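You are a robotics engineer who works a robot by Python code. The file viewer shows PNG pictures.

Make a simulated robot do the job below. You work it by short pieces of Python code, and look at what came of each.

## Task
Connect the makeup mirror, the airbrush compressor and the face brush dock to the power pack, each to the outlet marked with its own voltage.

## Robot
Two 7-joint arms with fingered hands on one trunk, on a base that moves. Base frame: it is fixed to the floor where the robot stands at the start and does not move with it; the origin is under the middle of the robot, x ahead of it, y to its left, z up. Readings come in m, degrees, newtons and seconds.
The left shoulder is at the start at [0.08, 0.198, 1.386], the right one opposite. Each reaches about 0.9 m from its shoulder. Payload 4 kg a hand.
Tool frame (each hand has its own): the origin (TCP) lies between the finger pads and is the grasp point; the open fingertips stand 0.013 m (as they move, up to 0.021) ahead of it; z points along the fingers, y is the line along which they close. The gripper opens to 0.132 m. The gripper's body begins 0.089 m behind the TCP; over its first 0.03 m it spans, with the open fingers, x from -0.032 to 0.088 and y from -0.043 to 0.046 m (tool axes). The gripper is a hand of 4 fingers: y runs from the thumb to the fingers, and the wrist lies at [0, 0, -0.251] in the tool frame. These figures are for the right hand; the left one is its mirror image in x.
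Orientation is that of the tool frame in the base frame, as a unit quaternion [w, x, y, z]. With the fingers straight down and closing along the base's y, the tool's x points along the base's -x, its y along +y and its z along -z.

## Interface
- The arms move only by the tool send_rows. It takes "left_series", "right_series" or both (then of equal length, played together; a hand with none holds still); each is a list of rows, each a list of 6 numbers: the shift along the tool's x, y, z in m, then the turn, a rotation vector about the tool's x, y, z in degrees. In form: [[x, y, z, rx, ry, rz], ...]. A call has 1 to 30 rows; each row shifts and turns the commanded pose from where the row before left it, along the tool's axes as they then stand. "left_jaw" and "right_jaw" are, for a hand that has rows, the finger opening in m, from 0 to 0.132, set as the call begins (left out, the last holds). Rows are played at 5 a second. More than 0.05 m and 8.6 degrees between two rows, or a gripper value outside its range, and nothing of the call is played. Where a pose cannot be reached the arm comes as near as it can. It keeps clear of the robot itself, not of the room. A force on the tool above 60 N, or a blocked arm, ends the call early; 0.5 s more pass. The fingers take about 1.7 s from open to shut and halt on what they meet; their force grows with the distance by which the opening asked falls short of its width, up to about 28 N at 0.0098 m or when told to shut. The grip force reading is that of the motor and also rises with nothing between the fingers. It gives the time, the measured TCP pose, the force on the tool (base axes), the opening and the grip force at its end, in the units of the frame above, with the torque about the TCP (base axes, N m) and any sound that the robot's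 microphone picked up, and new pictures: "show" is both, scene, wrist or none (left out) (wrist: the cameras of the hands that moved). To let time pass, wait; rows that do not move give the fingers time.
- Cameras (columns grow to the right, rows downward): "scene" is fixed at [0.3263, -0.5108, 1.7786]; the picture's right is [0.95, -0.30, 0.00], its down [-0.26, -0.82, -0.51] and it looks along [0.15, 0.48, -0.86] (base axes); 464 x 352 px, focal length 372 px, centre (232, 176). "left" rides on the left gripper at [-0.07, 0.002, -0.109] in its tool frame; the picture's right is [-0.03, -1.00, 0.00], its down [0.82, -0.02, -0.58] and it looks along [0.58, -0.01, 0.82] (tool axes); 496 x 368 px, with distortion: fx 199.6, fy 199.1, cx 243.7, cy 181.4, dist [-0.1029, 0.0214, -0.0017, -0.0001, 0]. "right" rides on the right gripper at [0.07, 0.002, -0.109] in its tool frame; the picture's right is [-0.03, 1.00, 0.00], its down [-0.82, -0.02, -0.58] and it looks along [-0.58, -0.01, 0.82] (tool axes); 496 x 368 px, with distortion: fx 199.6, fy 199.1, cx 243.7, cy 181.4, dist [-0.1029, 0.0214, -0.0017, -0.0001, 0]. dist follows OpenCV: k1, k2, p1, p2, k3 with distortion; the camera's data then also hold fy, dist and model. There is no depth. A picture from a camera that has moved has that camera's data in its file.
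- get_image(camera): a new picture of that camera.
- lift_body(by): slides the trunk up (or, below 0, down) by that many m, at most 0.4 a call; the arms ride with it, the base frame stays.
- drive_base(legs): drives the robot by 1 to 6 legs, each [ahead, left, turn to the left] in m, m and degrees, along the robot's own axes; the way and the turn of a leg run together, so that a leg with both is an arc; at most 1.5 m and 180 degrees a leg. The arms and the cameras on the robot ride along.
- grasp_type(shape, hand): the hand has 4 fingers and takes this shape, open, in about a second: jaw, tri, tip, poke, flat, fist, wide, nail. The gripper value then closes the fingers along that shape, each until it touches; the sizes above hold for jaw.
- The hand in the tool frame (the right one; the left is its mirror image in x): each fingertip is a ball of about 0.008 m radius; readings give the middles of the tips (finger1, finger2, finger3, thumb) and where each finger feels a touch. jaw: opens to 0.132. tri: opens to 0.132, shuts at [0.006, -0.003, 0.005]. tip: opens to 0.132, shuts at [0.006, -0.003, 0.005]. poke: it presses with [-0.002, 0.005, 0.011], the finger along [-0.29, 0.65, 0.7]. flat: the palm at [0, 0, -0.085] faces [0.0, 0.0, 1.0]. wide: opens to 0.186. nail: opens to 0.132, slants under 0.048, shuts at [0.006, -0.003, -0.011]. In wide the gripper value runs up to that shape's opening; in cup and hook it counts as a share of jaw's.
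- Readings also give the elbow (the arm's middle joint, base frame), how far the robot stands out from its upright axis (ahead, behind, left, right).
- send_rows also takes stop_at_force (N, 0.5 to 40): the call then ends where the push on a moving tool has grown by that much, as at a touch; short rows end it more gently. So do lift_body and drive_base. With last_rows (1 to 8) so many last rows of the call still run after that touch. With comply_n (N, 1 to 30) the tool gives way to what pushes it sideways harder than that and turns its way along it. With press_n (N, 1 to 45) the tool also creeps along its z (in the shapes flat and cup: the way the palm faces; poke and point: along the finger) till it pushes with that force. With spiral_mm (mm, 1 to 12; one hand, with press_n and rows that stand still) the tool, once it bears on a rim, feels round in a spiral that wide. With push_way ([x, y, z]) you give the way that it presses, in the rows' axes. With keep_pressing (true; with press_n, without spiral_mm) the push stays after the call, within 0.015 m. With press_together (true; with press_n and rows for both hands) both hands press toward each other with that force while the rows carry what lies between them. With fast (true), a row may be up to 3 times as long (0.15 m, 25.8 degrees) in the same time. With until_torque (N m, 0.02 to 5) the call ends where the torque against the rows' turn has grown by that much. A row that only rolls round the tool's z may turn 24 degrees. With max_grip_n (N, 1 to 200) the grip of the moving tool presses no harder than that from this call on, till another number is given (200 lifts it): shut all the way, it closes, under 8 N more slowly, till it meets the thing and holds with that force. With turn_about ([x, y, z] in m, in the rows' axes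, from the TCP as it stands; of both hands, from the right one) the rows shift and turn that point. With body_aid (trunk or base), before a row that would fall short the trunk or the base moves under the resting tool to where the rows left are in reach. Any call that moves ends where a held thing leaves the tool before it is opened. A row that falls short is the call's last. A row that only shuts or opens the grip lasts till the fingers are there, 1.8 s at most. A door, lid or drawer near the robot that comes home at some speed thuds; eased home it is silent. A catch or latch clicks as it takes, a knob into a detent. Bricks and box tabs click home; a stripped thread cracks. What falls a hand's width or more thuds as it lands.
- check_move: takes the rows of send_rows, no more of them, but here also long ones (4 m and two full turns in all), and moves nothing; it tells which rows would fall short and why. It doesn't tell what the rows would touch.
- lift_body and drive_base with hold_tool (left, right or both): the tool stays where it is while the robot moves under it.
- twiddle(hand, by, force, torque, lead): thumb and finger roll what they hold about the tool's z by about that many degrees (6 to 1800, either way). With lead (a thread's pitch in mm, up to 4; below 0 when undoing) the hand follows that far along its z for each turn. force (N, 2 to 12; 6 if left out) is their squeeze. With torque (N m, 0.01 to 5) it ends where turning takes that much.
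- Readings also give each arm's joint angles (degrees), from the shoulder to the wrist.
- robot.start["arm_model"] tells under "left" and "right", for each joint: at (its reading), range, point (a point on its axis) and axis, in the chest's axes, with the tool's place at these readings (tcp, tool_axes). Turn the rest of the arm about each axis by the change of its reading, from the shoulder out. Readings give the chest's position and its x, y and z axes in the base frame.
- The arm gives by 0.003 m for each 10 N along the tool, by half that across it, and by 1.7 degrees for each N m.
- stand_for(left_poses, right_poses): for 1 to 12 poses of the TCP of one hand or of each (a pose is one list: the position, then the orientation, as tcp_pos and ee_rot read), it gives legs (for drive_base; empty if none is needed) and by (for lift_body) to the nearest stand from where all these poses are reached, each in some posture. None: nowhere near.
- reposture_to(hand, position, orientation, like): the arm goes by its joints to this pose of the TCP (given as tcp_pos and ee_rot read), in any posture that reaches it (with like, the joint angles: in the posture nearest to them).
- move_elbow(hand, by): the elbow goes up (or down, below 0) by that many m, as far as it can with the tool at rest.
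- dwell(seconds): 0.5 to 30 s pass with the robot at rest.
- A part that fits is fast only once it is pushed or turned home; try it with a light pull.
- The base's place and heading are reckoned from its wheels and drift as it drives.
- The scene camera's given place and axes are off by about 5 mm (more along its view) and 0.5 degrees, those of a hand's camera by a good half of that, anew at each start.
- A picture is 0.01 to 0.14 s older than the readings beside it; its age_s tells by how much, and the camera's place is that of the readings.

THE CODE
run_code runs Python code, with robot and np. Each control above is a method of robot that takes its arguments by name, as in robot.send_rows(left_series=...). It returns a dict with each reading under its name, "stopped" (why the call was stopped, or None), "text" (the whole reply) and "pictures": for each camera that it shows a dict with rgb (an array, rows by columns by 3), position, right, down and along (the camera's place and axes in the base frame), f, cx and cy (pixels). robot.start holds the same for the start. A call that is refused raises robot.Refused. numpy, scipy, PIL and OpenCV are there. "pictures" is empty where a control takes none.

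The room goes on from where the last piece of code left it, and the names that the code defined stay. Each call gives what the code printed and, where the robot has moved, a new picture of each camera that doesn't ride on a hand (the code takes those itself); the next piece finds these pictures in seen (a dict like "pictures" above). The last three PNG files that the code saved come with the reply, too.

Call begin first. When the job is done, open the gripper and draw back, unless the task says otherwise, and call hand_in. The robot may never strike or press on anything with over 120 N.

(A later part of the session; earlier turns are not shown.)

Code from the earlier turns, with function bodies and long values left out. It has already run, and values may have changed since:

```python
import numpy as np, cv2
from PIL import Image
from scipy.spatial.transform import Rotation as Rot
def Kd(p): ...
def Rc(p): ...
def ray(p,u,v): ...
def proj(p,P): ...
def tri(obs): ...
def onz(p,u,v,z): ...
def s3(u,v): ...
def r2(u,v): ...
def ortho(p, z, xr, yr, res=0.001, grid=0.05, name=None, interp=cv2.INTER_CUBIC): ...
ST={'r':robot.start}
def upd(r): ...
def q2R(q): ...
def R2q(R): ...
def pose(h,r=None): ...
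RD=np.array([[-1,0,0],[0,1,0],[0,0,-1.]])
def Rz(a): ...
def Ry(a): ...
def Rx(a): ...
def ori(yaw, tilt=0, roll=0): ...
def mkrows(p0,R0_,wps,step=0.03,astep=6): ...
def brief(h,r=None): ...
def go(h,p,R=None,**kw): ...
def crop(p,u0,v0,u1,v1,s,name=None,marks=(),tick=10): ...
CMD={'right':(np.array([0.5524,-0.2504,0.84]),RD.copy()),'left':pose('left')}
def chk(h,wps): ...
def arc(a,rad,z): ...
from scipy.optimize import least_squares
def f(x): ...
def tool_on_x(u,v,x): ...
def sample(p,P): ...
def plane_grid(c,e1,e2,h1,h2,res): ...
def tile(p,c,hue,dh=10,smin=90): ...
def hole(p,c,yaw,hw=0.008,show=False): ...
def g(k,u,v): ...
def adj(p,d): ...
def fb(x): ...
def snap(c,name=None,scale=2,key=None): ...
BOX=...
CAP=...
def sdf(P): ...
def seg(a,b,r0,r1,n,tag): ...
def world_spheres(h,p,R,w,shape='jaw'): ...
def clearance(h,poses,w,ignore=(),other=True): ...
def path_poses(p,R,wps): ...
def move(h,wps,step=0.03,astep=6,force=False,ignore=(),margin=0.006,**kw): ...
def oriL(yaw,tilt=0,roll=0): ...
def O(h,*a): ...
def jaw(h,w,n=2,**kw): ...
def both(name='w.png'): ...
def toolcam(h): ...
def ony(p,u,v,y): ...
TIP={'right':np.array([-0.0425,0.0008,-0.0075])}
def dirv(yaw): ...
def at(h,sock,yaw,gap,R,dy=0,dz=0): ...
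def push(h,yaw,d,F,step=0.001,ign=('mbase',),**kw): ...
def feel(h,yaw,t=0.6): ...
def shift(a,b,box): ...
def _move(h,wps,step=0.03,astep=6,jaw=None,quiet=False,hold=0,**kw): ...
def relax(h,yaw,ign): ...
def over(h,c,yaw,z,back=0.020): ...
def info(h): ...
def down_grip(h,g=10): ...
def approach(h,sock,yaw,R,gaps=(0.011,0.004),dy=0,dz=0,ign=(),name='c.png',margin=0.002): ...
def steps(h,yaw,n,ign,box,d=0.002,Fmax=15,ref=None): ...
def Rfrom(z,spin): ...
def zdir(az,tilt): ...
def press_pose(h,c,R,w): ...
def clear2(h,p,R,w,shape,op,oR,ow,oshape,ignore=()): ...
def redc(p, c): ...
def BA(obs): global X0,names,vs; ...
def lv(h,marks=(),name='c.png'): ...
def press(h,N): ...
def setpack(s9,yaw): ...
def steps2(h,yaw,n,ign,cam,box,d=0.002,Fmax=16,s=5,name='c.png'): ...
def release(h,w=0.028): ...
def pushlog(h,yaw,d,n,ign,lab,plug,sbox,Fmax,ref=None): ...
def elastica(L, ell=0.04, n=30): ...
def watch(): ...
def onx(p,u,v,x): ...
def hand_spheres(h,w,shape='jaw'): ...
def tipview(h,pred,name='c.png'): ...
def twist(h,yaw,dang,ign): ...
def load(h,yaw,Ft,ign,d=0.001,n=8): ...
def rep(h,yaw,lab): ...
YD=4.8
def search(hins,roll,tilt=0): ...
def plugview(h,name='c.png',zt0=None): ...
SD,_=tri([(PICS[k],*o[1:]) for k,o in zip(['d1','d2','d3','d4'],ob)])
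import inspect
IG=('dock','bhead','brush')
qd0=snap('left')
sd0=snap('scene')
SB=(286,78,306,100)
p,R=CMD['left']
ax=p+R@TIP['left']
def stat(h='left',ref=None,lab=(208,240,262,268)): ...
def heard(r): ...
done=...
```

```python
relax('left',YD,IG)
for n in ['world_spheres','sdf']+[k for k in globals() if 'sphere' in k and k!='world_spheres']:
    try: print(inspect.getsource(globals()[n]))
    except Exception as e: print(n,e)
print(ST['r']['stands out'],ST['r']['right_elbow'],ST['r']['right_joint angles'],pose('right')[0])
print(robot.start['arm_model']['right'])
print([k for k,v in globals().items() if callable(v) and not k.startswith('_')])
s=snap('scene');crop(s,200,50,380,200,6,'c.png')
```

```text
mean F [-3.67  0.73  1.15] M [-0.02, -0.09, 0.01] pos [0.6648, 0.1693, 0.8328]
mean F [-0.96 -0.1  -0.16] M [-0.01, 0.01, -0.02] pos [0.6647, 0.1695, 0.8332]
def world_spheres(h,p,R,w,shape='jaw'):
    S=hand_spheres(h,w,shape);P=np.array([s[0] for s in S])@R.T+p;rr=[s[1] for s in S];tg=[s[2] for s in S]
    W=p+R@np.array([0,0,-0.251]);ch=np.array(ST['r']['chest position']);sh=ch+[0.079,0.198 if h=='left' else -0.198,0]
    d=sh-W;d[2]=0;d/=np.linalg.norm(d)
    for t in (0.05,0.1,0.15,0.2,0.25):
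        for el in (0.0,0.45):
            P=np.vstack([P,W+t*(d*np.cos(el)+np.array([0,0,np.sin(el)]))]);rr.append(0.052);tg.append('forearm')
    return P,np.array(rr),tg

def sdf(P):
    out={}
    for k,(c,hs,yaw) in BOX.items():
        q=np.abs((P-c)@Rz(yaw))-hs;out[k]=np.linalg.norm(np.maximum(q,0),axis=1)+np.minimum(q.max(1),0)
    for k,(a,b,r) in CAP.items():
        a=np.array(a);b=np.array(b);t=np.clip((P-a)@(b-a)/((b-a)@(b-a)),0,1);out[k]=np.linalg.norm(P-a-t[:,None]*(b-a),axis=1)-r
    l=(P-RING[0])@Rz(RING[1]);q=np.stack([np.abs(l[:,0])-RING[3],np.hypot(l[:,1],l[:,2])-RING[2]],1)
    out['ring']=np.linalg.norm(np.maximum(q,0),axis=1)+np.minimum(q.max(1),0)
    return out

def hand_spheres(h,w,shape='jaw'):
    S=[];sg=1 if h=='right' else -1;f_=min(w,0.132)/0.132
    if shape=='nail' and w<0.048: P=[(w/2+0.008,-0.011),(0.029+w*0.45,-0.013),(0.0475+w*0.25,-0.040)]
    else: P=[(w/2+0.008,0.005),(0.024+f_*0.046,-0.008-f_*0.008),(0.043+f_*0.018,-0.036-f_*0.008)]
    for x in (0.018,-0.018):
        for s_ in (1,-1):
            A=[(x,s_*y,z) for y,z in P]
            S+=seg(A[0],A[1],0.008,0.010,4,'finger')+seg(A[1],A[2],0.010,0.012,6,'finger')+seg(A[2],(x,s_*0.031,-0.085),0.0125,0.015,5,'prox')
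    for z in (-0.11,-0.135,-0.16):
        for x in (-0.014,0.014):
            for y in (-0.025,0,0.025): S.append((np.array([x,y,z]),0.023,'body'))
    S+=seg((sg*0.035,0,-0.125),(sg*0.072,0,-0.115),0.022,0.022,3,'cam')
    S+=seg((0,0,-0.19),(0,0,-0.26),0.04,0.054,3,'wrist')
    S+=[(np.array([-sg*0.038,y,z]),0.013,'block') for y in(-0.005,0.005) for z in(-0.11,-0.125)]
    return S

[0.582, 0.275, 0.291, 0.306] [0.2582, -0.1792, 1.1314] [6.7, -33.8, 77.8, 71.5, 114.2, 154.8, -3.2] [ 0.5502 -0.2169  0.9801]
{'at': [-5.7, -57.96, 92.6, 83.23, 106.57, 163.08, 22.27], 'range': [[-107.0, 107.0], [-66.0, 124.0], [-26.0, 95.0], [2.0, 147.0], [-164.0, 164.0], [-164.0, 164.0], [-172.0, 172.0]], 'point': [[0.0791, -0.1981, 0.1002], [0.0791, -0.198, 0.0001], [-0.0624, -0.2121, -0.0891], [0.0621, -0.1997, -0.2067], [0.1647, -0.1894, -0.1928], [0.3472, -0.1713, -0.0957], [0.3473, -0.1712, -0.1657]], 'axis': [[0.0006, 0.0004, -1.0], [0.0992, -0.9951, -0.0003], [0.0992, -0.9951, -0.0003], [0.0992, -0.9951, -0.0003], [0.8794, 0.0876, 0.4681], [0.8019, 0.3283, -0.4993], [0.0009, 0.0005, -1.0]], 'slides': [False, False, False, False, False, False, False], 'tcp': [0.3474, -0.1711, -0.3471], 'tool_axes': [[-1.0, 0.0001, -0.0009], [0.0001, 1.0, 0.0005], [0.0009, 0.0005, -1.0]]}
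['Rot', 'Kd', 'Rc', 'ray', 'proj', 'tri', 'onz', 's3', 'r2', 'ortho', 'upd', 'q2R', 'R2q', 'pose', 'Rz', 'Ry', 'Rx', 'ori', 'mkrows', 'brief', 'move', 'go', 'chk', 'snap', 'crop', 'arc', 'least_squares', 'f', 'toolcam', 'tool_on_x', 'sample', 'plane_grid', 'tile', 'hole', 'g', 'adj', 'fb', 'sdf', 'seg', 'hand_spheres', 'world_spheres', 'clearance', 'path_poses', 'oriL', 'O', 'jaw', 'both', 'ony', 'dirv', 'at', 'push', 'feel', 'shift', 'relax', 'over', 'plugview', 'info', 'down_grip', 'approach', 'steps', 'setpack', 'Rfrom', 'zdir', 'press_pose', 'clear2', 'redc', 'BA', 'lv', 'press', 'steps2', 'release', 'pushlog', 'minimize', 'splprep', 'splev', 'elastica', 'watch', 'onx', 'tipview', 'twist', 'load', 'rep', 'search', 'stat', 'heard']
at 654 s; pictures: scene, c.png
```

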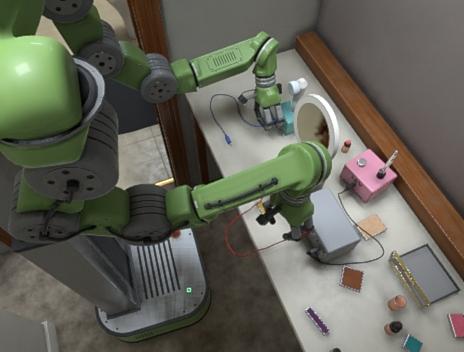

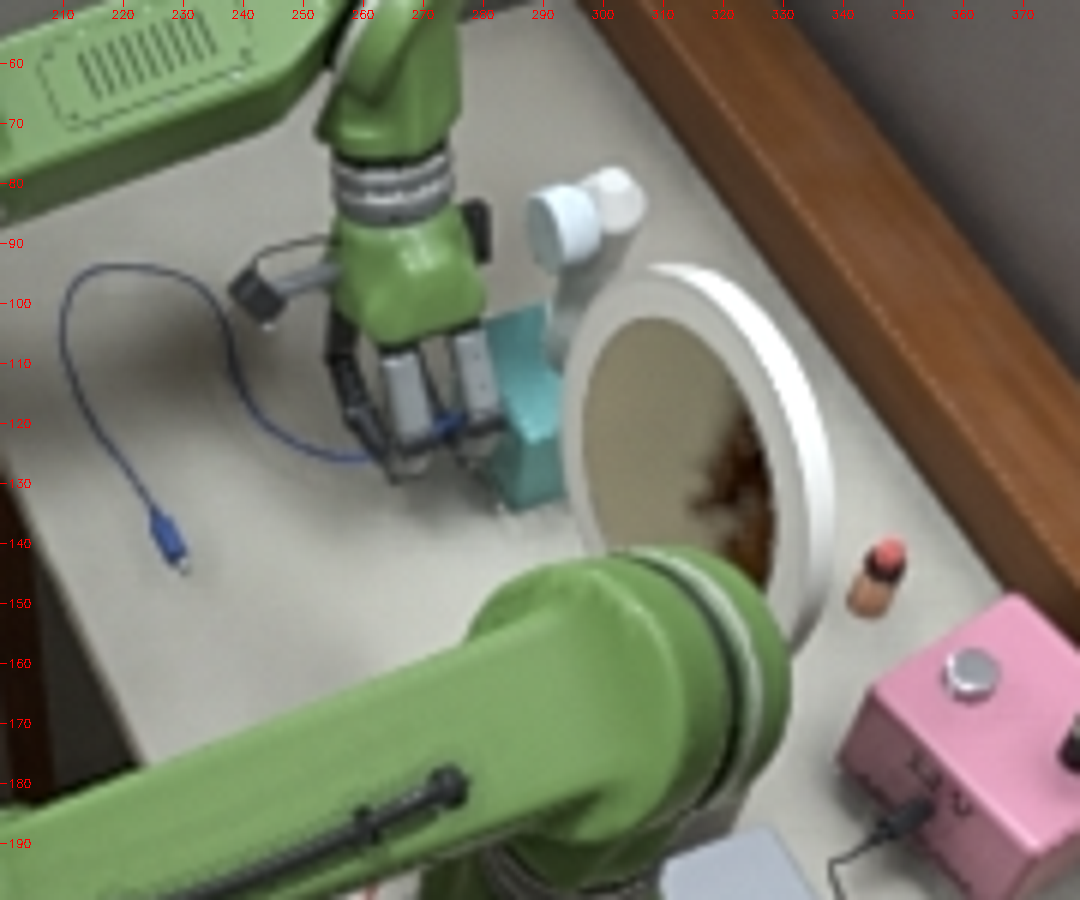

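```python
dD=0.007*dirv(YD)
DC=np.array([0.7434,0.1803,0.836])+dD
BOX['dock']=[tuple(DC),(0.049,0.041,0.037),4.8]
CAP['brush']=[(0.751,0.1806,0.87),(0.753,0.1806,0.985),0.018];CAP['bhead']=[(0.731,0.1786,0.974),(0.752,0.1806,0.974),0.0215]
# own FK / IK
def fk(h,q,ch=None):
    M=robot.start['arm_model'][h];P=np.array(M['point']);A=np.array(M['axis']);t=np.array(M['tcp']);Rt=np.array(M['tool_axes']).T
    Rr=np.eye(3);tt=np.zeros(3);pts=[]
    for i in range(7):
        pts.append(Rr@P[i]+tt)
        Q=Rot.from_rotvec(A[i]/np.linalg.norm(A[i])*np.radians(q[i]-M['at'][i])).as_matrix()
        tt=Rr@(P[i]-Q@P[i])+tt;Rr=Rr@Q
    ch=np.array(ST['r']['chest position']) if ch is None else np.array(ch)
    Rc_=np.array(ST['r']['chest axes']).T
    return ch+Rc_@(Rr@t+tt),Rc_@Rr@Rt,ch+np.array(pts)@Rc_.T
for h in ('left','right'):
    p_,R_,pts=fk(h,ST['r'][h+'_joint angles']);print(h,p_-pose(h)[0],np.degrees(Rot.from_matrix(R_.T@pose(h)[1]).magnitude()),pts.round(3),ST['r'][h+'_elbow'])
```

```text
left [-0.0009  0.0009 -0.0007] 0.06527293973872098 [[0.215 0.22  1.468]
 [0.215 0.22  1.368]
 [0.236 0.222 1.202]
 [0.348 0.231 1.072]
 [0.449 0.24  1.046]
 [0.655 0.257 1.069]
 [0.657 0.233 1.003]] [0.3482, 0.231, 1.0726]
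right [ 0.0001  0.0012 -0.0004] 0.1977583237377948 [[ 0.213 -0.175  1.468]
 [ 0.213 -0.175  1.368]
 [ 0.12  -0.163  1.229]
 [ 0.261 -0.181  1.133]
 [ 0.364 -0.193  1.142]
 [ 0.55  -0.216  1.231]
 [ 0.55  -0.216  1.161]] [0.2582, -0.1792, 1.1314]
at 654 s; pictures: none, as the robot has not moved
```

```python
def ik(h,p,R,q0=None,ch=None):
    M=robot.start['arm_model'][h];lo,hi=np.array(M['range']).T;q0=np.array(ST['r'][h+'_joint angles'] if q0 is None else q0,float)
    def res(q):
        a,B,_=fk(h,q,ch);return np.r_[(a-p)*1000,np.degrees(Rot.from_matrix(B@R.T).as_rotvec())*3,(q-q0)*0.003]
    s=least_squares(res,np.clip(q0,lo+2.5,hi-2.5),bounds=(lo+2,hi-2),max_nfev=40);e=res(s.x)
    return s.x,np.linalg.norm(e[:3]),np.linalg.norm(e[3:6])/3
pl,Rl=pose('left');pl=pl+0.004*dirv(YD)
import time;t0=time.time()
rng=np.random.default_rng(0);out=[]
ZD=0.872
def evalB(v):
    dd,ll,az,tl,spin=v
    c=DC+dd*dirv(YD)+ll*dirv(YD+90);c[2]=ZD;R=Rfrom(zdir(az,tl),spin)
    tips=np.array([[x,s*0.008,0.005] for x in(-0.018,0.018) for s in(-1,1)])@R.T
    p=c+[0,0,0.008]-tips[tips[:,2].argmin()]
    cl=clear2('right',p,R,0.0,'jaw',pl,Rl,0.002,'nail',ignore=('dock',))
    P,rr,tg=world_spheres('right',p,R,0.0,'jaw');dk=(sdf(P)['dock']-rr).min()
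    return min(cl[0][0],dk*5+0.02),cl[:3],p,R,dk
for i in range(2500):
    v=[rng.uniform(-0.04,0.04),rng.uniform(-0.033,-0.015),rng.uniform(0,120),rng.uniform(0,75),rng.uniform(0,360)]
    out.append((evalB(v)[0],v))
out.sort(key=lambda t:-t[0]);print(time.time()-t0)
for s_,v in out[:8]:
    e=evalB(v);print(round(s_,4),np.round(v,3),e[1],round(e[4],4))
```

```text
6.243140697479248
-0.0072 [-0.033 -0.029 36.541 32.087 70.134] [(-0.0072, 'ring', 'wrist'), (-0.0054, 'bhead', 'prox'), (-0.0038, 'otherarm', 'finger')] -0.001
-0.0072 [  0.035  -0.018  15.325   0.307 179.782] [(-0.0072, 'bhead', 'prox'), (-0.007, 'brush', 'body'), (0.0103, 'ring', 'forearm')] -0.001
-0.0073 [  0.04   -0.023  11.494   4.178 268.146] [(-0.0073, 'bhead', 'prox'), (-0.007, 'brush', 'body'), (0.003, 'ring', 'forearm')] -0.001
-0.0079 [  0.027  -0.03    7.744  42.587 268.096] [(-0.0079, 'bhead', 'block'), (-0.0029, 'brush', 'prox'), (-0.0003, 'otherarm', 'block')] -0.0043
-0.0079 [-0.039 -0.027 35.622 53.441 67.072] [(-0.0079, 'otherarm', 'prox'), (0.0084, 'bhead', 'prox'), (0.0118, 'brush', 'finger')] -0.0054
-0.008 [  0.038  -0.023  57.558  13.238 240.077] [(-0.008, 'brush', 'body'), (-0.0078, 'bhead', 'prox'), (-0.0075, 'ring', 'forearm')] -0.001
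-0.008 [  0.032  -0.019   9.393   0.832 252.643] [(-0.008, 'bhead', 'prox'), (-0.0079, 'brush', 'body'), (0.0086, 'ring', 'forearm')] -0.001
-0.0085 [  0.037  -0.031   8.712   2.273 209.474] [(-0.0085, 'brush', 'block'), (-0.005, 'bhead', 'block'), (0.0092, 'ring', 'forearm')] -0.001
at 654 s; pictures: none, as the robot has not moved
```

```python
SDn=SD+dD
PB=SDn-(0.003+0.016)*dirv(YD)   # grip point on plug body
def plugposeR(tilt,roll,pb=None):
    R=ori(YD,tilt,roll);return (PB if pb is None else pb)-R@np.array([-0.018,0,0.005]),R
def arm_spheres(h,q,ch=None):
    _,_,pts=fk(h,q,ch);S=[]
    for a,b,r in((2,3,0.06),(3,4,0.058),(4,5,0.052),(5,6,0.05)):
        for t in np.linspace(0,1,5):S.append(np.r_[pts[a]*(1-t)+pts[b]*t,r])
    return np.array(S)
def armclear(h,q,ch=None):
    S=arm_spheres(h,q,ch);D=sdf(S[:,:3]);return sorted([(round(float((d-S[:,3]).min()),4),k) for k,d in D.items()])[:2]
far=np.array([0.3,0.6,2.])
for tilt in (15,25,35,45):
  for roll in (0,10,20):
    p,R=plugposeR(tilt,roll);q,e,ea=ik('right',p,R)
    print(tilt,roll,clear2('right',p,R,0.03,'jaw',far,RD,0,'jaw')[:3],q.round(0),round(e,1),round(ea,1),armclear('right',q))
```

```text
15 0 [(0.0109, 'dock', 'finger'), (0.0242, 'table', 'finger'), (0.0272, 'bhead', 'block')] [-42.  23.  24.  42. 143.  92. 101.] 0.0 0.0 [(0.0498, 'bhead'), (0.0715, 'brush')]
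15 10 [(0.0109, 'dock', 'finger'), (0.0203, 'table', 'finger'), (0.029, 'bhead', 'block')] [-38.  15.  29.  46. 155.  87.  99.] 0.0 0.0 [(0.0503, 'ring'), (0.0526, 'bhead')]
15 20 [(0.0109, 'dock', 'finger'), (0.0169, 'table', 'finger'), (0.0195, 'ring', 'wrist')] [-35.  29. -12.  80. 162.  88.  96.] 1.3 1.6 [(0.0265, 'ring'), (0.0608, 'bhead')]
25 0 [(0.0109, 'dock', 'finger'), (0.0183, 'table', 'finger'), (0.0474, 'bhead', 'block')] [-45.  14.  28.  48. 139.  84. 109.] 0.0 0.0 [(0.0746, 'bhead'), (0.0959, 'ring')]
25 10 [(0.0109, 'dock', 'finger'), (0.0145, 'table', 'finger'), (0.0487, 'bhead', 'block')] [-41.   7.  31.  52. 151.  77. 108.] 0.0 0.0 [(0.0727, 'ring'), (0.0767, 'bhead')]
25 20 [(0.0109, 'dock', 'finger'), (0.0113, 'table', 'finger'), (0.0493, 'brush', 'finger')] [-37.  10.  15.  69. 162.  74. 105.] 0.0 0.0 [(0.0527, 'ring'), (0.083, 'bhead')]
35 0 [(0.0109, 'dock', 'finger'), (0.0129, 'table', 'finger'), (0.0522, 'brush', 'finger')] [-48.   8.  28.  51. 133.  74. 119.] 0.0 0.0 [(0.0988, 'bhead'), (0.114, 'ring')]
35 10 [(0.0092, 'table', 'finger'), (0.0109, 'dock', 'finger'), (0.0508, 'brush', 'finger')] [-44.   3.  31.  55. 144.  66. 120.] 0.0 0.0 [(0.0961, 'ring'), (0.1004, 'bhead')]
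35 20 [(0.0062, 'table', 'finger'), (0.0109, 'dock', 'finger'), (0.0493, 'brush', 'finger')] [-41.  -2.  33.  58. 157.  57. 120.] 0.0 0.0 [(0.0817, 'ring'), (0.1052, 'bhead')]
45 0 [(0.008, 'table', 'finger'), (0.0109, 'dock', 'finger'), (0.0522, 'brush', 'finger')] [-51.   5.  26.  53. 125.  65. 132.] 0.0 0.0 [(0.1106, 'table'), (0.122, 'bhead')]
45 10 [(0.0044, 'table', 'finger'), (0.0109, 'dock', 'finger'), (0.0508, 'brush', 'finger')] [-48.   1.  27.  57. 134.  57. 135.] 0.0 0.0 [(0.1088, 'table'), (0.1207, 'ring')]
45 20 [(0.0017, 'table', 'finger'), (0.0109, 'dock', 'finger'), (0.0493, 'brush', 'finger')] [-45.  -3.  28.  60. 144.  47. 138.] 0.0 0.0 [(0.1034, 'table'), (0.1099, 'ring')]
at 654 s; pictures: none, as the robot has not moved
```

```python
pr,Rr_=plugposeR(22,8);qr,_,_=ik('right',pr,Rr_);SR=arm_spheres('right',qr)
def bracepose(az,tl,spin,ll=0.005,z=0.84,w=0.0):
    R=Rfrom(zdir(az,tl),spin)
    P,rr,tg=world_spheres('left',np.zeros(3),R,w,'jaw');P=P[[t!='forearm' for t in tg]];rr=rr[[t!='forearm' for t in tg]]
    tips=np.array([[x,s*(0.008+w/2),0.005] for x in(-0.018,0.018) for s in(-1,1)])@R.T
    p=DC+0.07*dirv(YD)+ll*dirv(YD+90)-tips.mean(0);p[2]=z-tips[:,2].mean()
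    lo,hi=0,0.06
    c,hs,yaw=BOX['dock']
    def dk(pp):
        q=np.abs((P+pp-c)@Rz(yaw))-hs;return np.linalg.norm(np.maximum(q,0),axis=1)+np.minimum(q.max(1),0)-rr
    p=p+0.03*dirv(YD)
    for i in range(40):
        d=dk(p).min()
        if d<0.0002:break
        p=p-d*dirv(YD)
    i=dk(p).argmin();return p,R,((P[i]+p-c)@Rz(yaw)).round(3),tg[i]
res=[]
for az in (-90,-70,-50,-30):
  for tl in (20,30,40,50):
    for spin in (0,45,90,135,180,225,270,315):
        p,R,cp,t=bracepose(az,tl,spin)
        cl=[x for x in clear2('left',p,R,0.0,'jaw',pr,Rr_,0.01,'jaw') if x[1]!='dock']
        if cl[0][0]<0.008 or abs(cp[1])>0.03 or cp[2]>0.03:continue
        res.append((az,tl,spin,p,R,cp,t,cl[:2]))
print(len(res))
ch0=np.array(ST['r']['chest position'])
for az,tl,spin,p,R,cp,t,cl in res:
    q,e,ea=ik('left',p,R);q2,e2,ea2=ik('left',p,R,ch=ch0-[0,0,0.12])
    print(az,tl,spin,cp,t,cl,round(e),round(ea),'| low',round(e2),round(ea2),q2.round(0))
```

```text
6
-50 40 0 [0.042 0.013 0.024] prox [(0.0135, 'brush', 'prox'), (0.0219, 'table', 'finger')] 51 27 | low 26 17 [  7.  48. -12.  73. 162. 117. 170.]
-50 40 180 [0.042 0.013 0.024] prox [(0.0135, 'brush', 'prox'), (0.0219, 'table', 'finger')] 23 24 | low 15 15 [  5.  45. -12.  78. 162. 110.   5.]
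-50 40 225 [0.042 0.013 0.024] prox [(0.0127, 'brush', 'prox'), (0.0217, 'table', 'finger')] 23 24 | low 15 15 [  5.  45. -12.  78. 162. 110. -40.]
-50 50 0 [0.037 0.025 0.024] prox [(0.0142, 'brush', 'prox'), (0.0197, 'table', 'finger')] 57 35 | low 33 25 [  8.  46. -12.  77. 162. 119. 170.]
-50 50 180 [0.037 0.025 0.024] prox [(0.0142, 'brush', 'prox'), (0.0197, 'table', 'finger')] 26 32 | low 22 24 [  5.  41. -12.  84. 162. 109.   8.]
-50 50 225 [0.037 0.023 0.026] prox [(0.0129, 'brush', 'prox'), (0.0171, 'table', 'finger')] 26 32 | low 22 24 [  4.  41. -12.  84. 162. 109. -37.]
at 654 s; pictures: none, as the robot has not moved
```

```python
def evalE(v,w=0.0):
    dd,ll,az,tl,spin=v
    c=DC+dd*dirv(YD)+ll*dirv(YD+90);c[2]=ZD;R=Rfrom(zdir(az,tl),spin)
    tips=np.array([[x,s*0.008,0.005] for x in(-0.018,0.018) for s in(-1,1)])@R.T
    p=c+[0,0,0.008]-tips[tips[:,2].argmin()]
    cl=clear2('left',p,R,0.0,'jaw',pr,Rr_,0.02,'jaw',ignore=('dock',))
    P,rr,tg=world_spheres('left',p,R,0.0,'jaw');dk=(sdf(P)['dock']-rr).min()
    cl2=[x for x in cl if x[1]!='dock']
    return min(cl2[0][0],dk*5+0.03),cl2[:3],p,R,dk
out=[];t0=time.time()
for i in range(5000):
    v=[rng.uniform(-0.036,0.036),rng.uniform(0.018,0.029),rng.uniform(-120,10),rng.uniform(10,60),rng.uniform(0,360)]
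    out.append((evalE(v)[0],v))
out.sort(key=lambda t:-t[0]);print(time.time()-t0)
n=0
for s_,v in out[:45]:
    e=evalE(v);q,e1,ea=ik('left',e[2],e[3]);q2,e2,ea2=ik('left',e[2],e[3],ch=ch0-[0,0,0.12])
    print(round(s_,4),np.round(v,3),e[1][:2],round(e1),round(ea),'| low',round(e2),round(ea2),q2.round(0))
```

```text
11.891138076782227
0.0097 [  0.035   0.029 -63.346  36.282  91.412] [(0.0097, 'brush', 'prox'), (0.0112, 'bhead', 'prox')] 19 16 | low 7 6 [ 12.  46. -12.  81. 162. 132.  65.]
0.0062 [  0.028   0.028 -46.827  39.743 270.868] [(0.0062, 'brush', 'prox'), (0.0073, 'bhead', 'prox')] 15 17 | low 7 8 [ 11.  37. -12.  96. 162. 126. -93.]
0.0031 [ -0.035   0.029 -48.374  41.547 276.425] [(0.0031, 'bhead', 'prox'), (0.0056, 'brush', 'finger')] 14 16 | low 6 7 [  14.   28.  -12.  110.  162.  134. -104.]
0.0018 [  0.032   0.025 -70.368  31.666 272.926] [(0.0018, 'brush', 'prox'), (0.0033, 'bhead', 'prox')] 16 11 | low 2 1 [  12.   49.  -12.   76.  162.  133. -124.]
0.0015 [  0.028   0.027 -30.169  39.22  273.814] [(0.0015, 'bhead', 'prox'), (0.0028, 'brush', 'prox')] 9 12 | low 3 4 [  9.  31. -12. 105. 162. 115. -73.]
0.0011 [ -0.022   0.027 -49.421  53.844 106.078] [(0.0011, 'brush', 'finger'), (0.007, 'bhead', 'prox')] 23 28 | low 15 18 [ 14.  30. -12. 110. 162. 135.  66.]
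0.001 [   0.036    0.023 -102.368   52.302  133.257] [(0.001, 'brush', 'finger'), (0.0038, 'bhead', 'prox')] 51 19 | low 26 8 [ 15.  63. -12.  44. 162. 148. -30.]
0.0009 [   0.033    0.026 -104.612   53.085  314.242] [(0.0009, 'brush', 'finger'), (0.005, 'bhead', 'prox')] 52 19 | low 26 8 [ 15.  64. -12.  41. 162. 149. 146.]
0.0002 [ -0.026   0.027 -50.583  54.991 100.2  ] [(0.0041, 'brush', 'finger'), (0.0088, 'bhead', 'prox')] 25 29 | low 17 19 [ 15.  30. -12. 109. 162. 137.  69.]
0.0002 [  0.029   0.021 -69.802  39.283 271.043] [(0.0002, 'brush', 'prox'), (0.0046, 'bhead', 'prox')] 24 18 | low 9 8 [  12.   48.  -12.   78.  162.  136. -123.]
-0.0 [  0.035   0.028 -91.884  50.027 126.554] [(-0.0, 'brush', 'finger'), (0.0079, 'bhead', 'prox')] 45 20 | low 23 9 [ 15.  59. -12.  54. 162. 147. -12.]
0.0 [  0.023   0.025 -69.085  51.156  91.961] [(0.0, 'brush', 'finger'), (0.0088, 'bhead', 'prox')] 36 27 | low 21 17 [ 15.  47. -12.  79. 162. 143.  51.]
-0.0002 [  -0.027    0.024 -110.562   42.152  269.842] [(-0.0002, 'bhead', 'prox'), (0.0022, 'otherarm', 'finger')] 30 8 | low 3 3 [ 15.  35.  36.  23. 145. 162. 170.]
-0.0008 [  0.02    0.029 -68.351  47.595 271.874] [(-0.0008, 'brush', 'finger'), (0.0079, 'bhead', 'prox')] 31 24 | low 17 14 [  15.   46.  -12.   81.  162.  141. -127.]
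-0.0009 [ -0.021   0.026 -68.008  52.034 276.336] [(-0.0009, 'brush', 'finger'), (0.0053, 'bhead', 'prox')] 31 24 | low 17 14 [  17.   40.  -12.   90.  162.  150. -136.]
-0.001 [ -0.026   0.029 -72.74   52.166  94.026] [(-0.001, 'brush', 'finger'), (0.0088, 'bhead', 'prox')] 33 22 | low 16 12 [ 19.  41. -12.  86. 162. 153.  38.]
-0.0013 [  -0.032    0.028 -114.594   59.775  243.992] [(-0.001, 'brush', 'prox'), (0.0007, 'otherarm', 'finger')] 30 9 | low 1 0 [  18.   70.  -12.   19.  157.  158. -169.]
-0.0013 [   0.028    0.023 -112.87    53.109  301.282] [(-0.0013, 'brush', 'finger'), (0.0041, 'bhead', 'prox')] 52 18 | low 26 8 [ 14.  68. -12.  34. 162. 146. 153.]
-0.0013 [ -0.023   0.027 -98.524  54.269  78.378] [(-0.0013, 'brush', 'finger'), (0.0041, 'otherarm', 'finger')] 28 10 | low 0 0 [ 20.  35.  15.  48. 162. 161.  20.]
-0.0013 [  -0.029    0.024 -100.361   47.096  263.466] [(-0.0013, 'otherarm', 'finger'), (0.0008, 'bhead', 'prox')] 49 15 | low 16 15 [ 18.  42.  29.  16. 151. 162. 170.]
-0.0014 [ -0.025   0.027 -56.903  57.563 287.204] [(0.0011, 'brush', 'finger'), (0.0105, 'bhead', 'prox')] 31 31 | low 20 21 [  17.   34.  -12.  103.  162.  145. -131.]
-0.0015 [  0.033   0.027 -52.442  57.553 108.743] [(-0.0015, 'brush', 'prox'), (0.0087, 'bhead', 'prox')] 30 34 | low 22 24 [ 12.  39. -12.  97. 162. 131.  63.]
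-0.0016 [ -0.035   0.028 -43.983  57.472 286.002] [(0.011, 'brush', 'finger'), (0.0134, 'otherarm', 'finger')] 23 30 | low 17 21 [  13.   24.  -12.  118.  162.  130. -104.]
-0.0016 [  0.033   0.022 -49.649  27.102  96.542] [(-0.0016, 'bhead', 'prox'), (0.0009, 'brush', 'prox')] 7 7 | low 0 0 [  9.  25.  26.  64. 161. 123.  79.]
-0.0016 [   0.032    0.027 -101.136   38.092   90.489] [(-0.0016, 'brush', 'prox'), (0.008, 'bhead', 'prox')] 32 13 | low 8 3 [ 12.  65. -12.  43. 162. 137.  22.]
-0.0018 [  0.029   0.027 -49.958  38.488 280.498] [(-0.0018, 'brush', 'prox'), (0.0006, 'bhead', 'prox')] 15 16 | low 7 7 [  11.   39.  -12.   94.  162.  127. -106.]
-0.0019 [ -0.027   0.029 -25.591  43.088 278.215] [(-0.0019, 'brush', 'finger'), (-0.0009, 'otherarm', 'prox')] 9 12 | low 3 4 [  9.  19. -12. 121. 162. 114. -72.]
-0.0021 [  0.026   0.026 -92.052  56.774 110.947] [(-0.0021, 'brush', 'finger'), (0.0154, 'bhead', 'prox')] 56 24 | low 32 12 [ 17.  59. -12.  53. 162. 152.  -1.]
-0.0023 [ -0.032   0.027 -77.385  56.562 270.465] [(-0.0021, 'brush', 'finger'), (0.0127, 'bhead', 'prox')] 40 23 | low 19 13 [  20.   43.  -12.   79.  162.  159. -150.]
-0.0023 [  0.031   0.026 -94.807  51.844 315.32 ] [(-0.0023, 'brush', 'prox'), (0.001, 'bhead', 'prox')] 47 20 | low 23 9 [ 15.  59. -12.  52. 162. 150. 155.]
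-0.0023 [   0.03     0.024 -117.517   45.381   90.433] [(-0.0023, 'brush', 'finger'), (0.0088, 'bhead', 'prox')] 45 16 | low 22 8 [ 12.  71. -12.  29. 162. 137.   5.]
-0.0025 [  0.035   0.024 -71.837  19.737 277.535] [(-0.0025, 'bhead', 'prox'), (-0.0003, 'brush', 'prox')] 3 2 | low 0 0 [   7.   33.   36.   37.  156.  125. -126.]
-0.0025 [  0.028   0.026 -31.742  44.729  99.669] [(-0.0025, 'brush', 'prox'), (-0.0005, 'bhead', 'prox')] 13 17 | low 7 9 [  8.  29. -12. 108. 162. 113. 102.]
-0.0026 [  0.034   0.026 -63.959  47.808 106.104] [(-0.0026, 'brush', 'prox'), (0.0072, 'bhead', 'prox')] 30 25 | low 18 15 [ 13.  46. -12.  83. 162. 137.  48.]
-0.0028 [  0.024   0.024 -28.123  44.284  95.168] [(-0.0028, 'brush', 'prox'), (-0.0016, 'bhead', 'prox')] 11 15 | low 6 7 [  8.  27. -12. 110. 162. 110. 111.]
-0.0028 [  0.023   0.028 -38.981  36.515 278.296] [(-0.0028, 'brush', 'prox'), (-0.0019, 'bhead', 'prox')] 10 12 | low 3 4 [ 10.  34. -12. 101. 162. 122. -90.]
-0.003 [ -0.032   0.026 -44.237  59.39  317.321] [(-0.003, 'brush', 'finger'), (-0.0022, 'otherarm', 'prox')] 67 40 | low 45 34 [ 24.  37. -12.  93. 161. 162. 170.]
-0.003 [  0.024   0.024 -64.663  40.505 272.19 ] [(-0.003, 'brush', 'prox'), (0.0034, 'bhead', 'prox')] 22 18 | low 10 9 [  13.   45.  -12.   84.  162.  136. -118.]
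-0.0031 [  0.032   0.019 -30.404  39.153  92.176] [(-0.0031, 'bhead', 'prox'), (-0.0007, 'brush', 'prox')] 9 12 | low 3 4 [  8.  31. -12. 104. 162. 114. 109.]
-0.0031 [   0.02     0.026 -110.094   54.056  266.653] [(-0.0031, 'brush', 'finger'), (0.0122, 'bhead', 'prox')] 63 15 | low 25 5 [ 18.  64. -12.  37. 152. 162. 170.]
-0.0032 [ -0.019   0.026 -55.63   49.75  280.781] [(-0.0032, 'brush', 'finger'), (0.0026, 'bhead', 'prox')] 23 24 | low 13 15 [  15.   34.  -12.  103.  162.  139. -119.]
-0.0033 [ -0.026   0.027 -95.102  57.442  88.564] [(-0.0002, 'otherarm', 'finger'), (0.0069, 'brush', 'finger')] 33 12 | low 2 3 [ 21.  33.  17.  48. 162. 162.  10.]
-0.0033 [  0.034   0.022 -81.146  50.155  92.39 ] [(0.0065, 'brush', 'finger'), (0.0131, 'bhead', 'prox')] 44 25 | low 25 14 [ 14.  55. -12.  64. 162. 144.  36.]
-0.0036 [  0.021   0.026 -85.806  57.184 280.388] [(-0.0036, 'brush', 'finger'), (0.012, 'bhead', 'prox')] 91 25 | low 55 17 [ 20.  59. -12.  48. 159. 162. 170.]
-0.0037 [  -0.011    0.028 -112.203   47.986  268.676] [(-0.0037, 'brush', 'finger'), (0.0037, 'bhead', 'prox')] 36 11 | low 1 1 [ 16.  52.  10.  28. 149. 162. 170.]
at 654 s; pictures: none, as the robot has not moved
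```

```python
def evalP(h,v,op,oR,ow,osh):
    dd,ll,az,tl,spin,w=v;w=min(max(w,0),0.132)
    c=DC+dd*dirv(YD)+ll*dirv(YD+90);c[2]=ZD;R=Rfrom(zdir(az,tl),spin)
    tl_=np.array([[x,s*(0.008+w/2),0.005] for x in(-0.018,0.018) for s in(-1,1)]);tips=tl_@R.T
    best=None
    for k in range(4):
        p=c+[0,0,0.008]-tips[k]
        P,rr,tg=world_spheres(h,p,R,w,'jaw');D=sdf(P);dk=(D['dock']-rr).min()
        if dk<-0.004:continue
        m=min((D[k_]-rr).min() for k_ in('brush','bhead','ring','mbase','table','stem'))
        if best is None or m>best[0]:best=(m,p,dk,k)
    if best is None:return -1,None,None,None,None
    m,p,dk,k=best
    if m<0:return m,None,p,R,k
    cl=[x for x in clear2(h,p,R,w,'jaw',op,oR,ow,osh) if x[1]!='dock']
    return cl[0][0],cl[:3],p,R,k
t0=time.time();outB=[]
for i in range(5000):
    v=[rng.uniform(-0.038,0.038),rng.uniform(-0.031,-0.024),rng.uniform(-40,120),rng.uniform(0,65),rng.uniform(0,360),rng.uniform(0.04,0.132)]
    outB.append((evalP('right',v,pl,Rl,0.002,'nail')[0],v))
outB.sort(key=lambda t:-t[0]);print(time.time()-t0)
for s_,v in outB[:10]:
    e=evalP('right',v,pl,Rl,0.002,'nail');q,e1,ea=ik('right',e[2],e[3])
    print(round(s_,4),np.round(v,3),e[1],round(e1),round(ea),q.round(0),armclear('right',q))
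```

```text
17.7629873752594
0.0148 [  0.034  -0.031 -24.483  14.1    99.46    0.13 ] [(0.0148, 'brush', 'prox'), (0.0161, 'ring', 'forearm'), (0.0232, 'bhead', 'prox')] 59 38 [-20.  60. -12.  44. 162.  91. 170.] [(-0.0151, 'ring'), (0.1163, 'brush')]
0.0123 [ 0.037 -0.028 -4.996  2.413 36.881  0.101] [(0.0123, 'brush', 'prox'), (0.0147, 'bhead', 'prox'), (0.0175, 'ring', 'forearm')] 44 17 [-31.  69. -12.  19. 160.  68. 144.] [(0.0296, 'brush'), (0.0325, 'ring')]
0.0118 [  0.037  -0.031  11.801  12.85  242.1     0.13 ] [(0.0118, 'brush', 'prox'), (0.0121, 'bhead', 'prox'), (0.0223, 'ring', 'forearm')] 32 11 [-31.  70. -12.  19. 159.  62. -25.] [(0.0329, 'brush'), (0.0342, 'ring')]
0.0115 [ 0.038 -0.03  11.699 13.997 65.248  0.129] [(0.0115, 'brush', 'prox'), (0.0122, 'bhead', 'prox'), (0.0225, 'ring', 'forearm')] 30 11 [-31.  70. -12.  19. 159.  62. 159.] [(0.0333, 'ring'), (0.0339, 'brush')]
0.0114 [  0.031  -0.029 -10.031   0.352  36.415   0.114] [(0.0114, 'brush', 'prox'), (0.0135, 'ring', 'forearm'), (0.0175, 'bhead', 'prox')] 47 18 [-30.  69. -12.  19. 161.  68. 148.] [(0.0293, 'ring'), (0.0311, 'brush')]
0.0106 [  0.035  -0.028 -19.286   3.957  33.823   0.106] [(0.0106, 'brush', 'prox'), (0.0153, 'ring', 'forearm'), (0.0159, 'bhead', 'prox')] 43 16 [-30.  70. -12.  19. 158.  68. 155.] [(0.0304, 'ring'), (0.0322, 'brush')]
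0.0103 [  0.03   -0.03   92.784   0.186 131.777   0.102] [(0.0103, 'brush', 'prox'), (0.0119, 'bhead', 'prox'), (0.0152, 'ring', 'forearm')] 43 17 [-31.  69. -12.  19. 161.  70. 140.] [(0.0295, 'brush'), (0.0316, 'ring')]
0.0096 [  0.036  -0.03  -18.615  20.108 303.465   0.125] [(0.0096, 'brush', 'prox'), (0.0161, 'ring', 'forearm'), (0.0168, 'bhead', 'body')] 9 4 [-30.  70. -12.  19. 144.  71.  68.] [(0.0298, 'ring'), (0.0448, 'brush')]
0.0093 [  0.036  -0.027 -22.633   9.94  221.985   0.118] [(0.0093, 'brush', 'prox'), (0.016, 'bhead', 'prox'), (0.0212, 'ring', 'forearm')] 39 14 [-31.  70. -12.  19. 154.  66. -11.] [(0.0336, 'brush'), (0.0346, 'ring')]
0.0087 [  0.032  -0.027  76.896   3.033 306.544   0.124] [(0.0087, 'ring', 'forearm'), (0.0136, 'brush', 'prox'), (0.0181, 'rail', 'finger')] 47 17 [-30.  69. -12.  20. 162.  68. -29.] [(0.027, 'ring'), (0.0334, 'brush')]
at 654 s; pictures: none, as the robot has not moved
```

```python
t0=time.time();outE=[]
for i in range(4000):
    v=[rng.uniform(-0.032,0.032),rng.uniform(0.026,0.030),rng.uniform(-100,60),rng.uniform(0,30),rng.uniform(0,360),rng.uniform(0.06,0.132)]
    outE.append((evalP('left',v,pr,Rr_,0.02,'jaw')[0],v))
outE.sort(key=lambda t:-t[0]);print(time.time()-t0)
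for s_,v in outE[:25]:
    e=evalP('left',v,pr,Rr_,0.02,'jaw');q,e1,ea=ik('left',e[2],e[3])
    print(round(s_,4),np.round(v,3),e[1],round(e1),round(ea),q.round(0),e[4])
```

```text
17.142794609069824
0.0186 [ -0.032   0.03  -75.12   19.29   63.932   0.088] [(0.0186, 'brush', 'finger'), (0.0282, 'otherarm', 'finger'), (0.033, 'bhead', 'prox')] 0 0 [ 15.  14.  21.  64. 157. 122.  77.] 1
0.0183 [ -0.032   0.03  -75.076  26.716 198.307   0.13 ] [(0.0183, 'brush', 'finger'), (0.025, 'otherarm', 'finger'), (0.0376, 'table', 'finger')] 0 0 [ 17.   5.  17.  80. 162. 127. -59.] 2
0.0171 [  0.032   0.03  -70.823  18.474 244.5     0.092] [(0.0171, 'brush', 'finger'), (0.0341, 'bhead', 'prox'), (0.0378, 'table', 'finger')] 0 0 [ 13.  29.  14.  51. 162. 112. -94.] 2
0.0168 [ -0.031   0.029 -75.291  24.264  69.308   0.099] [(0.0168, 'brush', 'finger'), (0.0242, 'table', 'finger'), (0.0296, 'otherarm', 'finger')] 0 0 [ 17.  26.  -2.  75. 162. 123.  70.] 1
0.0163 [  0.032   0.028 -73.005  21.798 237.374   0.099] [(0.0163, 'brush', 'finger'), (0.0305, 'table', 'finger'), (0.0376, 'bhead', 'prox')] 2 1 [ 14.  39. -12.  68. 162. 116. -91.] 2
0.0162 [  0.031   0.03  -66.512   2.711 279.125   0.127] [(0.0162, 'brush', 'finger'), (0.0324, 'bhead', 'prox'), (0.0434, 'otherarm', 'forearm')] 0 0 [   8.   35.   27.   26.  150.  105. -117.] 2
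0.0161 [ -0.031   0.028  -7.251   7.489 142.141   0.114] [(0.0161, 'brush', 'finger'), (0.0167, 'otherarm', 'cam'), (0.0265, 'bhead', 'prox')] 0 0 [  7.   9.  26.  70. 140. 121.  72.] 1
0.0161 [  0.031   0.03  -74.967  12.225 211.992   0.109] [(0.0161, 'otherarm', 'finger'), (0.0165, 'brush', 'finger'), (0.023, 'bhead', 'prox')] 0 0 [  9.  17.  30.  51. 152. 118. -64.] 2
0.016 [  0.032   0.028 -85.027  14.511  74.642   0.117] [(0.016, 'brush', 'finger'), (0.039, 'table', 'finger'), (0.04, 'bhead', 'prox')] 0 0 [ 13.  42.   7.  38. 160. 109.  63.] 1
0.016 [ -0.03    0.028 -83.62    9.939  51.1     0.113] [(0.016, 'brush', 'finger'), (0.0171, 'otherarm', 'cam'), (0.0302, 'bhead', 'prox')] 0 0 [ 11.  13.  24.  65. 144. 129.  81.] 1
0.0159 [  0.031   0.029 -81.534  20.337  79.039   0.095] [(0.0159, 'brush', 'finger'), (0.0333, 'table', 'finger'), (0.0391, 'bhead', 'prox')] 5 2 [ 13.  49. -12.  52. 162. 111.  61.] 1
0.0159 [ -0.031   0.027 -98.402  28.286 161.071   0.081] [(0.0159, 'brush', 'finger'), (0.0295, 'otherarm', 'finger'), (0.0339, 'bhead', 'prox')] 11 5 [ 11.  51. -12.  49. 162. 119. -40.] 3
0.0158 [ -0.031   0.027 -86.515  22.909 327.44    0.107] [(0.0158, 'brush', 'finger'), (0.0166, 'otherarm', 'finger'), (0.0351, 'bhead', 'prox')] 3 2 [ 13.  46. -12.  57. 162. 117. 165.] 0
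0.0158 [  0.03    0.03  -89.85   29.197  16.1     0.062] [(0.0158, 'brush', 'finger'), (0.0204, 'otherarm', 'finger'), (0.0215, 'bhead', 'cam')] 8 4 [ 14.  45. -12.  60. 162. 123. 110.] 1
0.0158 [ -0.032   0.026 -30.801  26.563 269.843   0.103] [(0.0158, 'brush', 'finger'), (0.0162, 'otherarm', 'prox'), (0.0201, 'table', 'finger')] 2 2 [ 12.  13. -12. 105. 162. 106. -74.] 2
0.0157 [ -0.028   0.03    2.513  18.517 324.778   0.097] [(0.0157, 'brush', 'finger'), (0.0234, 'otherarm', 'block'), (0.0277, 'bhead', 'prox')] 0 0 [  6.  -6.  37.  73. 149. 104. -90.] 2
0.0157 [  0.03    0.029 -94.187  10.95  203.162   0.101] [(0.0157, 'brush', 'finger'), (0.0237, 'bhead', 'prox'), (0.0334, 'otherarm', 'finger')] 0 0 [  9.  24.  28.  42. 151. 119. -75.] 2
0.0156 [  0.03    0.029 -96.234  13.783 240.456   0.093] [(0.0156, 'brush', 'finger'), (0.0338, 'bhead', 'prox'), (0.0467, 'table', 'finger')] 0 0 [  11.   43.   14.   27.  159.  107. -112.] 2
0.0156 [  0.031   0.028   9.39    2.762 224.177   0.128] [(0.0156, 'brush', 'finger'), (0.0212, 'otherarm', 'forearm'), (0.0269, 'rail', 'finger')] 2 1 [  4.  69. -12.  19. 155.  86.  27.] 1
0.0155 [  0.032   0.027 -90.269  24.894 205.716   0.065] [(0.0155, 'brush', 'finger'), (0.0322, 'otherarm', 'finger'), (0.037, 'bhead', 'prox')] 3 2 [ 13.  46. -12.  57. 162. 119. -78.] 2
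0.0155 [ -0.028   0.029 -88.644  12.968 228.297   0.102] [(0.0155, 'otherarm', 'prox'), (0.0156, 'brush', 'finger'), (0.0256, 'bhead', 'prox')] 0 0 [ 10.   1.  45.  53. 149. 125. -98.] 0
0.0155 [  0.03    0.029 -75.682  21.363 149.482   0.093] [(0.0155, 'brush', 'finger'), (0.0383, 'bhead', 'prox'), (0.042, 'table', 'finger')] 11 6 [ 11.  51. -12.  50. 162. 106.   0.] 3
0.0154 [  0.031   0.029 -95.94   15.726 338.733   0.082] [(0.0154, 'brush', 'finger'), (0.0335, 'bhead', 'prox'), (0.0396, 'rail', 'finger')] 12 5 [  7.  61. -12.  33. 162.  99. 157.] 0
0.0153 [ -0.029   0.03  -92.792   6.16  140.607   0.126] [(0.0153, 'brush', 'finger'), (0.0212, 'otherarm', 'finger'), (0.0224, 'bhead', 'prox')] 0 0 [  8.  35.  16.  40. 149. 114.  -8.] 3
0.0153 [ -0.03    0.027 -58.112  24.433  74.417   0.095] [(0.0153, 'brush', 'finger'), (0.0209, 'otherarm', 'cam'), (0.0253, 'table', 'finger')] 1 1 [ 16.  24. -12.  92. 162. 119.  86.] 1
at 654 s; pictures: none, as the robot has not moved
```

```python
twist('left',YD,4,IG)
F=feel('left',YD)
release('left',0.028)
info('left')
q=snap('left','w.png');lv('left')
```

```text
twist 4 [1.  1.6 0.7] [] None
mean F [1.34 1.24 1.17] M [0.01, -0.03, 0.05] pos [0.6647, 0.1697, 0.8324]
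 grip 9.7 [1.2, 1.9, 0.8] None
 grip 7.1 [0.5, 0.8, 0.2] None
 grip 3.9 [-0.2, 1.4, 1.3] None
 grip 1.3 [-0.7, 0.5, 0.1] None
left pos [0.6644 0.1696 0.8325] z [ 0.03  -0.278 -0.96 ] y [ 0.083 -0.957  0.28 ] F [0.3, -0.8, -0.3] open 0.0125 grip 0.1 stop None t 660.9
left pos [0.6644 0.1696 0.8325] z [ 0.03  -0.278 -0.96 ] y [ 0.083 -0.957  0.28 ] F [0.4, -0.5, 0.1] open 0.0262 grip 0.0 stop None t 662.0
 tips [[-0.0181, 0.0222, -0.0101], [0.0189, 0.0226, -0.0101], [0.0185, -0.0221, -0.01], [-0.0183, -0.0222, -0.0119]] touch None
at 662 s; pictures: scene, w.png, c.png
```

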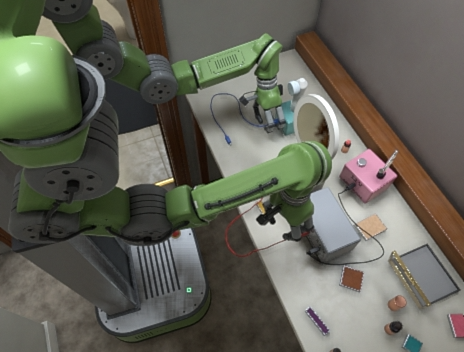

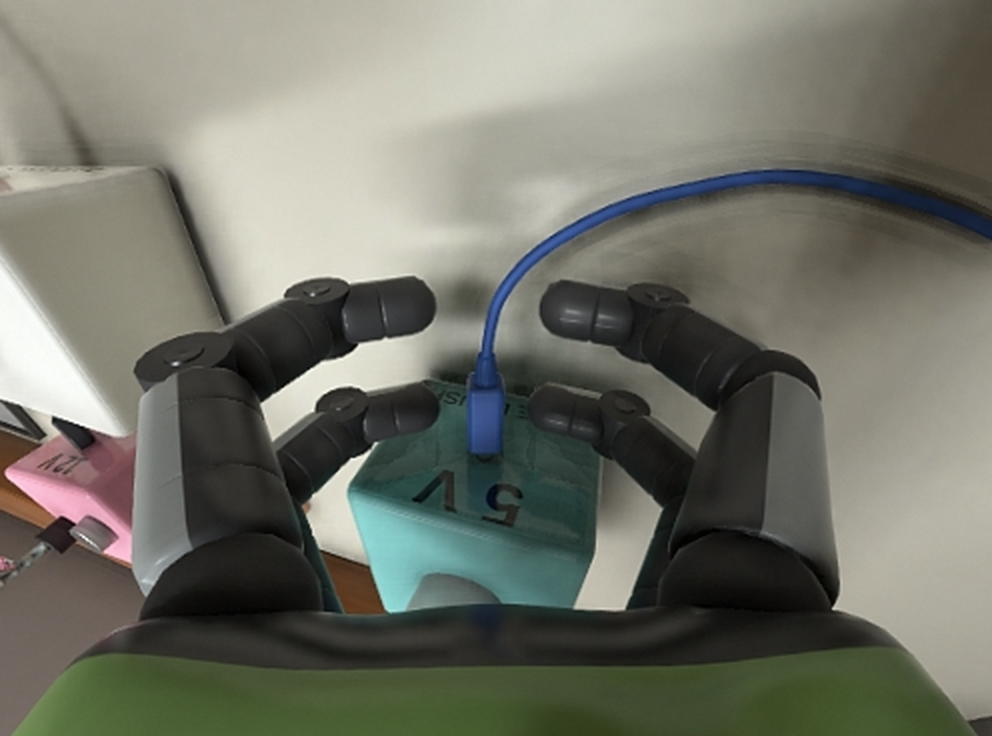

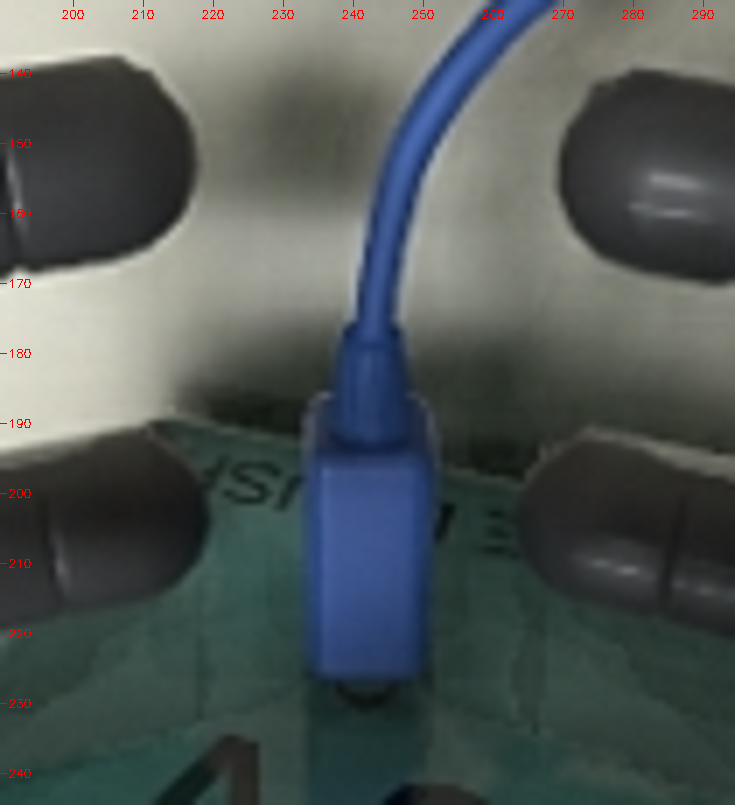

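```python
p,R=pose('left');PT=p+R@TIP['left'];print('plug tip',PT);QREL=q
p,R=CMD['left']
move('left',[(p-0.02*R[:,2]-0.002*dirv(YD),R),(p-0.04*R[:,2]-0.02*dirv(YD),R)],step=0.008,margin=0.003)
qa=snap('left')
R2=oriL(YD,0,-10)
go('left',(0.655,0.235,0.95),R2,step=0.02,hold=2)
qb=snap('left','w.png')
r=upd(robot.grasp_type(shape='jaw',hand='left'));brief('left')
go('left',(0.715,0.285,0.95),R2,step=0.02,hold=2)
qc=snap('left','c.png')
```

```text
plug tip [0.7098 0.1756 0.8397]
  clear [(0.0098, 'bhead', 'block'), (0.0102, 'dock', 'finger')]
left pos [0.6428 0.1802 0.8715] z [ 0.03  -0.278 -0.96 ] y [ 0.084 -0.956  0.28 ] F [0.0, -0.3, -0.2] open 0.0266 grip 0.0 stop None t 663.9
  clear [(0.0236, 'bhead', 'prox'), (0.0313, 'dock', 'finger')]
left pos [0.6538 0.2345 0.9497] z [ 0.028 -0.172 -0.985] y [ 0.086 -0.981  0.174] F [0.9, 0.3, -0.3] open 0.0266 grip 0.0 stop None t 665.6
left pos [0.6538 0.2345 0.9496] z [ 0.028 -0.172 -0.985] y [ 0.086 -0.981  0.174] F [0.1, 0.6, 0.1] open 0.1259 grip 0.0 stop None t 666.5
Traceback (most recent call last):
  File "code136", line 9, in <module>
    go('left',(0.715,0.285,0.95),R2,step=0.02,hold=2)
    ~~^^^^^^^^^^^^^^^^^^^^^^^^^^^^^^^^^^^^^^^^^^^^^^^
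  File "code4", line 40, in go
    def go(h,p,R=None,**kw): return move(h,[(p,R)],**kw)
                                    ~~~~^^^^^^^^^^^^^^^^
  File "code22", line 77, in move
    if c[0][0]<margin: raise RuntimeError('clearance %s w=%.3f'%(c[:3],w))
                       ^^^^^^^^^^^^^^^^^^^^^^^^^^^^^^^^^^^^^^^^^^^^^^^^^^^
RuntimeError: clearance [(-0.0031, 'bhead', 'finger'), (0.01, 'brush', 'finger'), (0.0764, 'dock', 'finger')] w=0.126
at 667 s; pictures: scene, w.png
```

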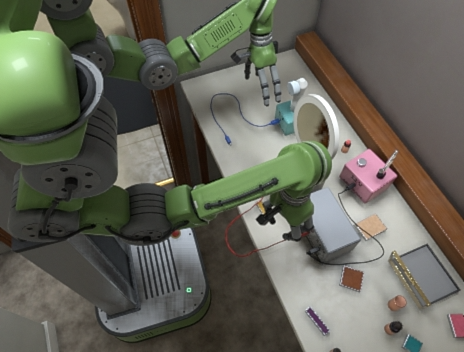

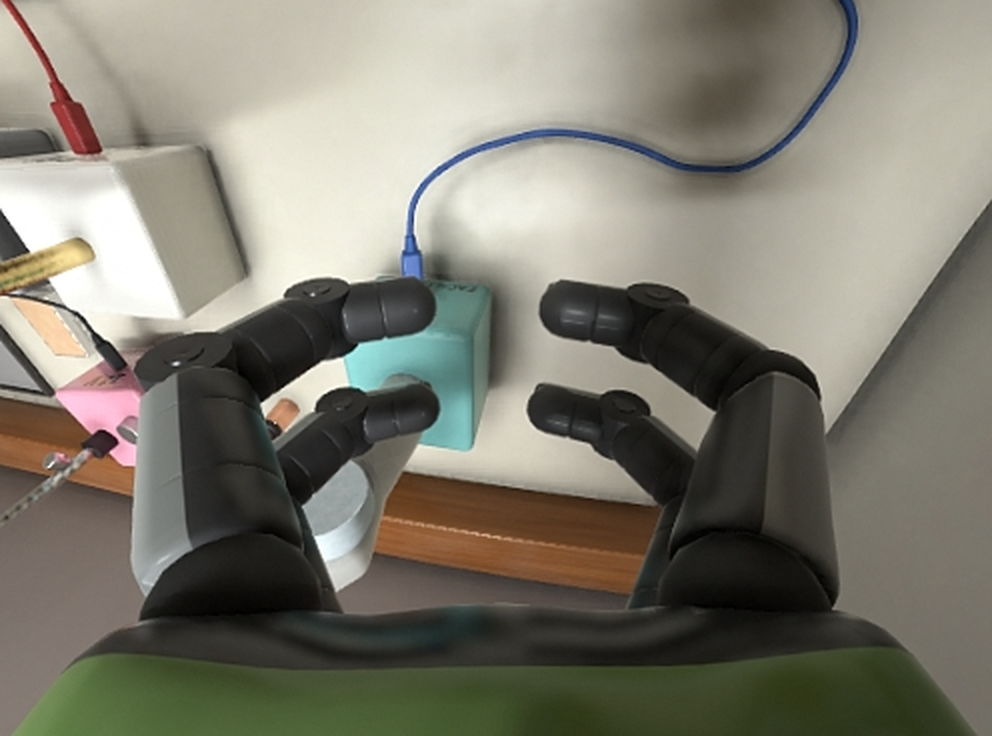

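```python
qb2=snap('left','w.png')
move('left',[((0.655,0.305,0.95),R2),((0.705,0.31,0.95),R2)],step=0.02,hold=2,margin=0.015)
qc=snap('left')
a=ortho(qb2,ZD,(0.68,0.83),(0.11,0.26),0.00025,0.01);b=ortho(qc,ZD,(0.68,0.83),(0.11,0.26),0.00025,0.01)
Image.fromarray(np.hstack([a,b])).save('c.png')
Image.fromarray(np.hstack([qb2['rgb'],qc['rgb']])).resize((1736,644),Image.LANCZOS).save('w.png')
```

```text
clear [(0.0214, 'bhead', 'finger'), (0.0389, 'brush', 'finger')]
left pos [0.7046 0.3096 0.9485] z [ 0.028 -0.172 -0.985] y [ 0.086 -0.981  0.174] F [0.3, 0.9, -0.4] open 0.1307 grip 0.0 stop None t 668.6
at 669 s; pictures: scene, c.png, w.png
```

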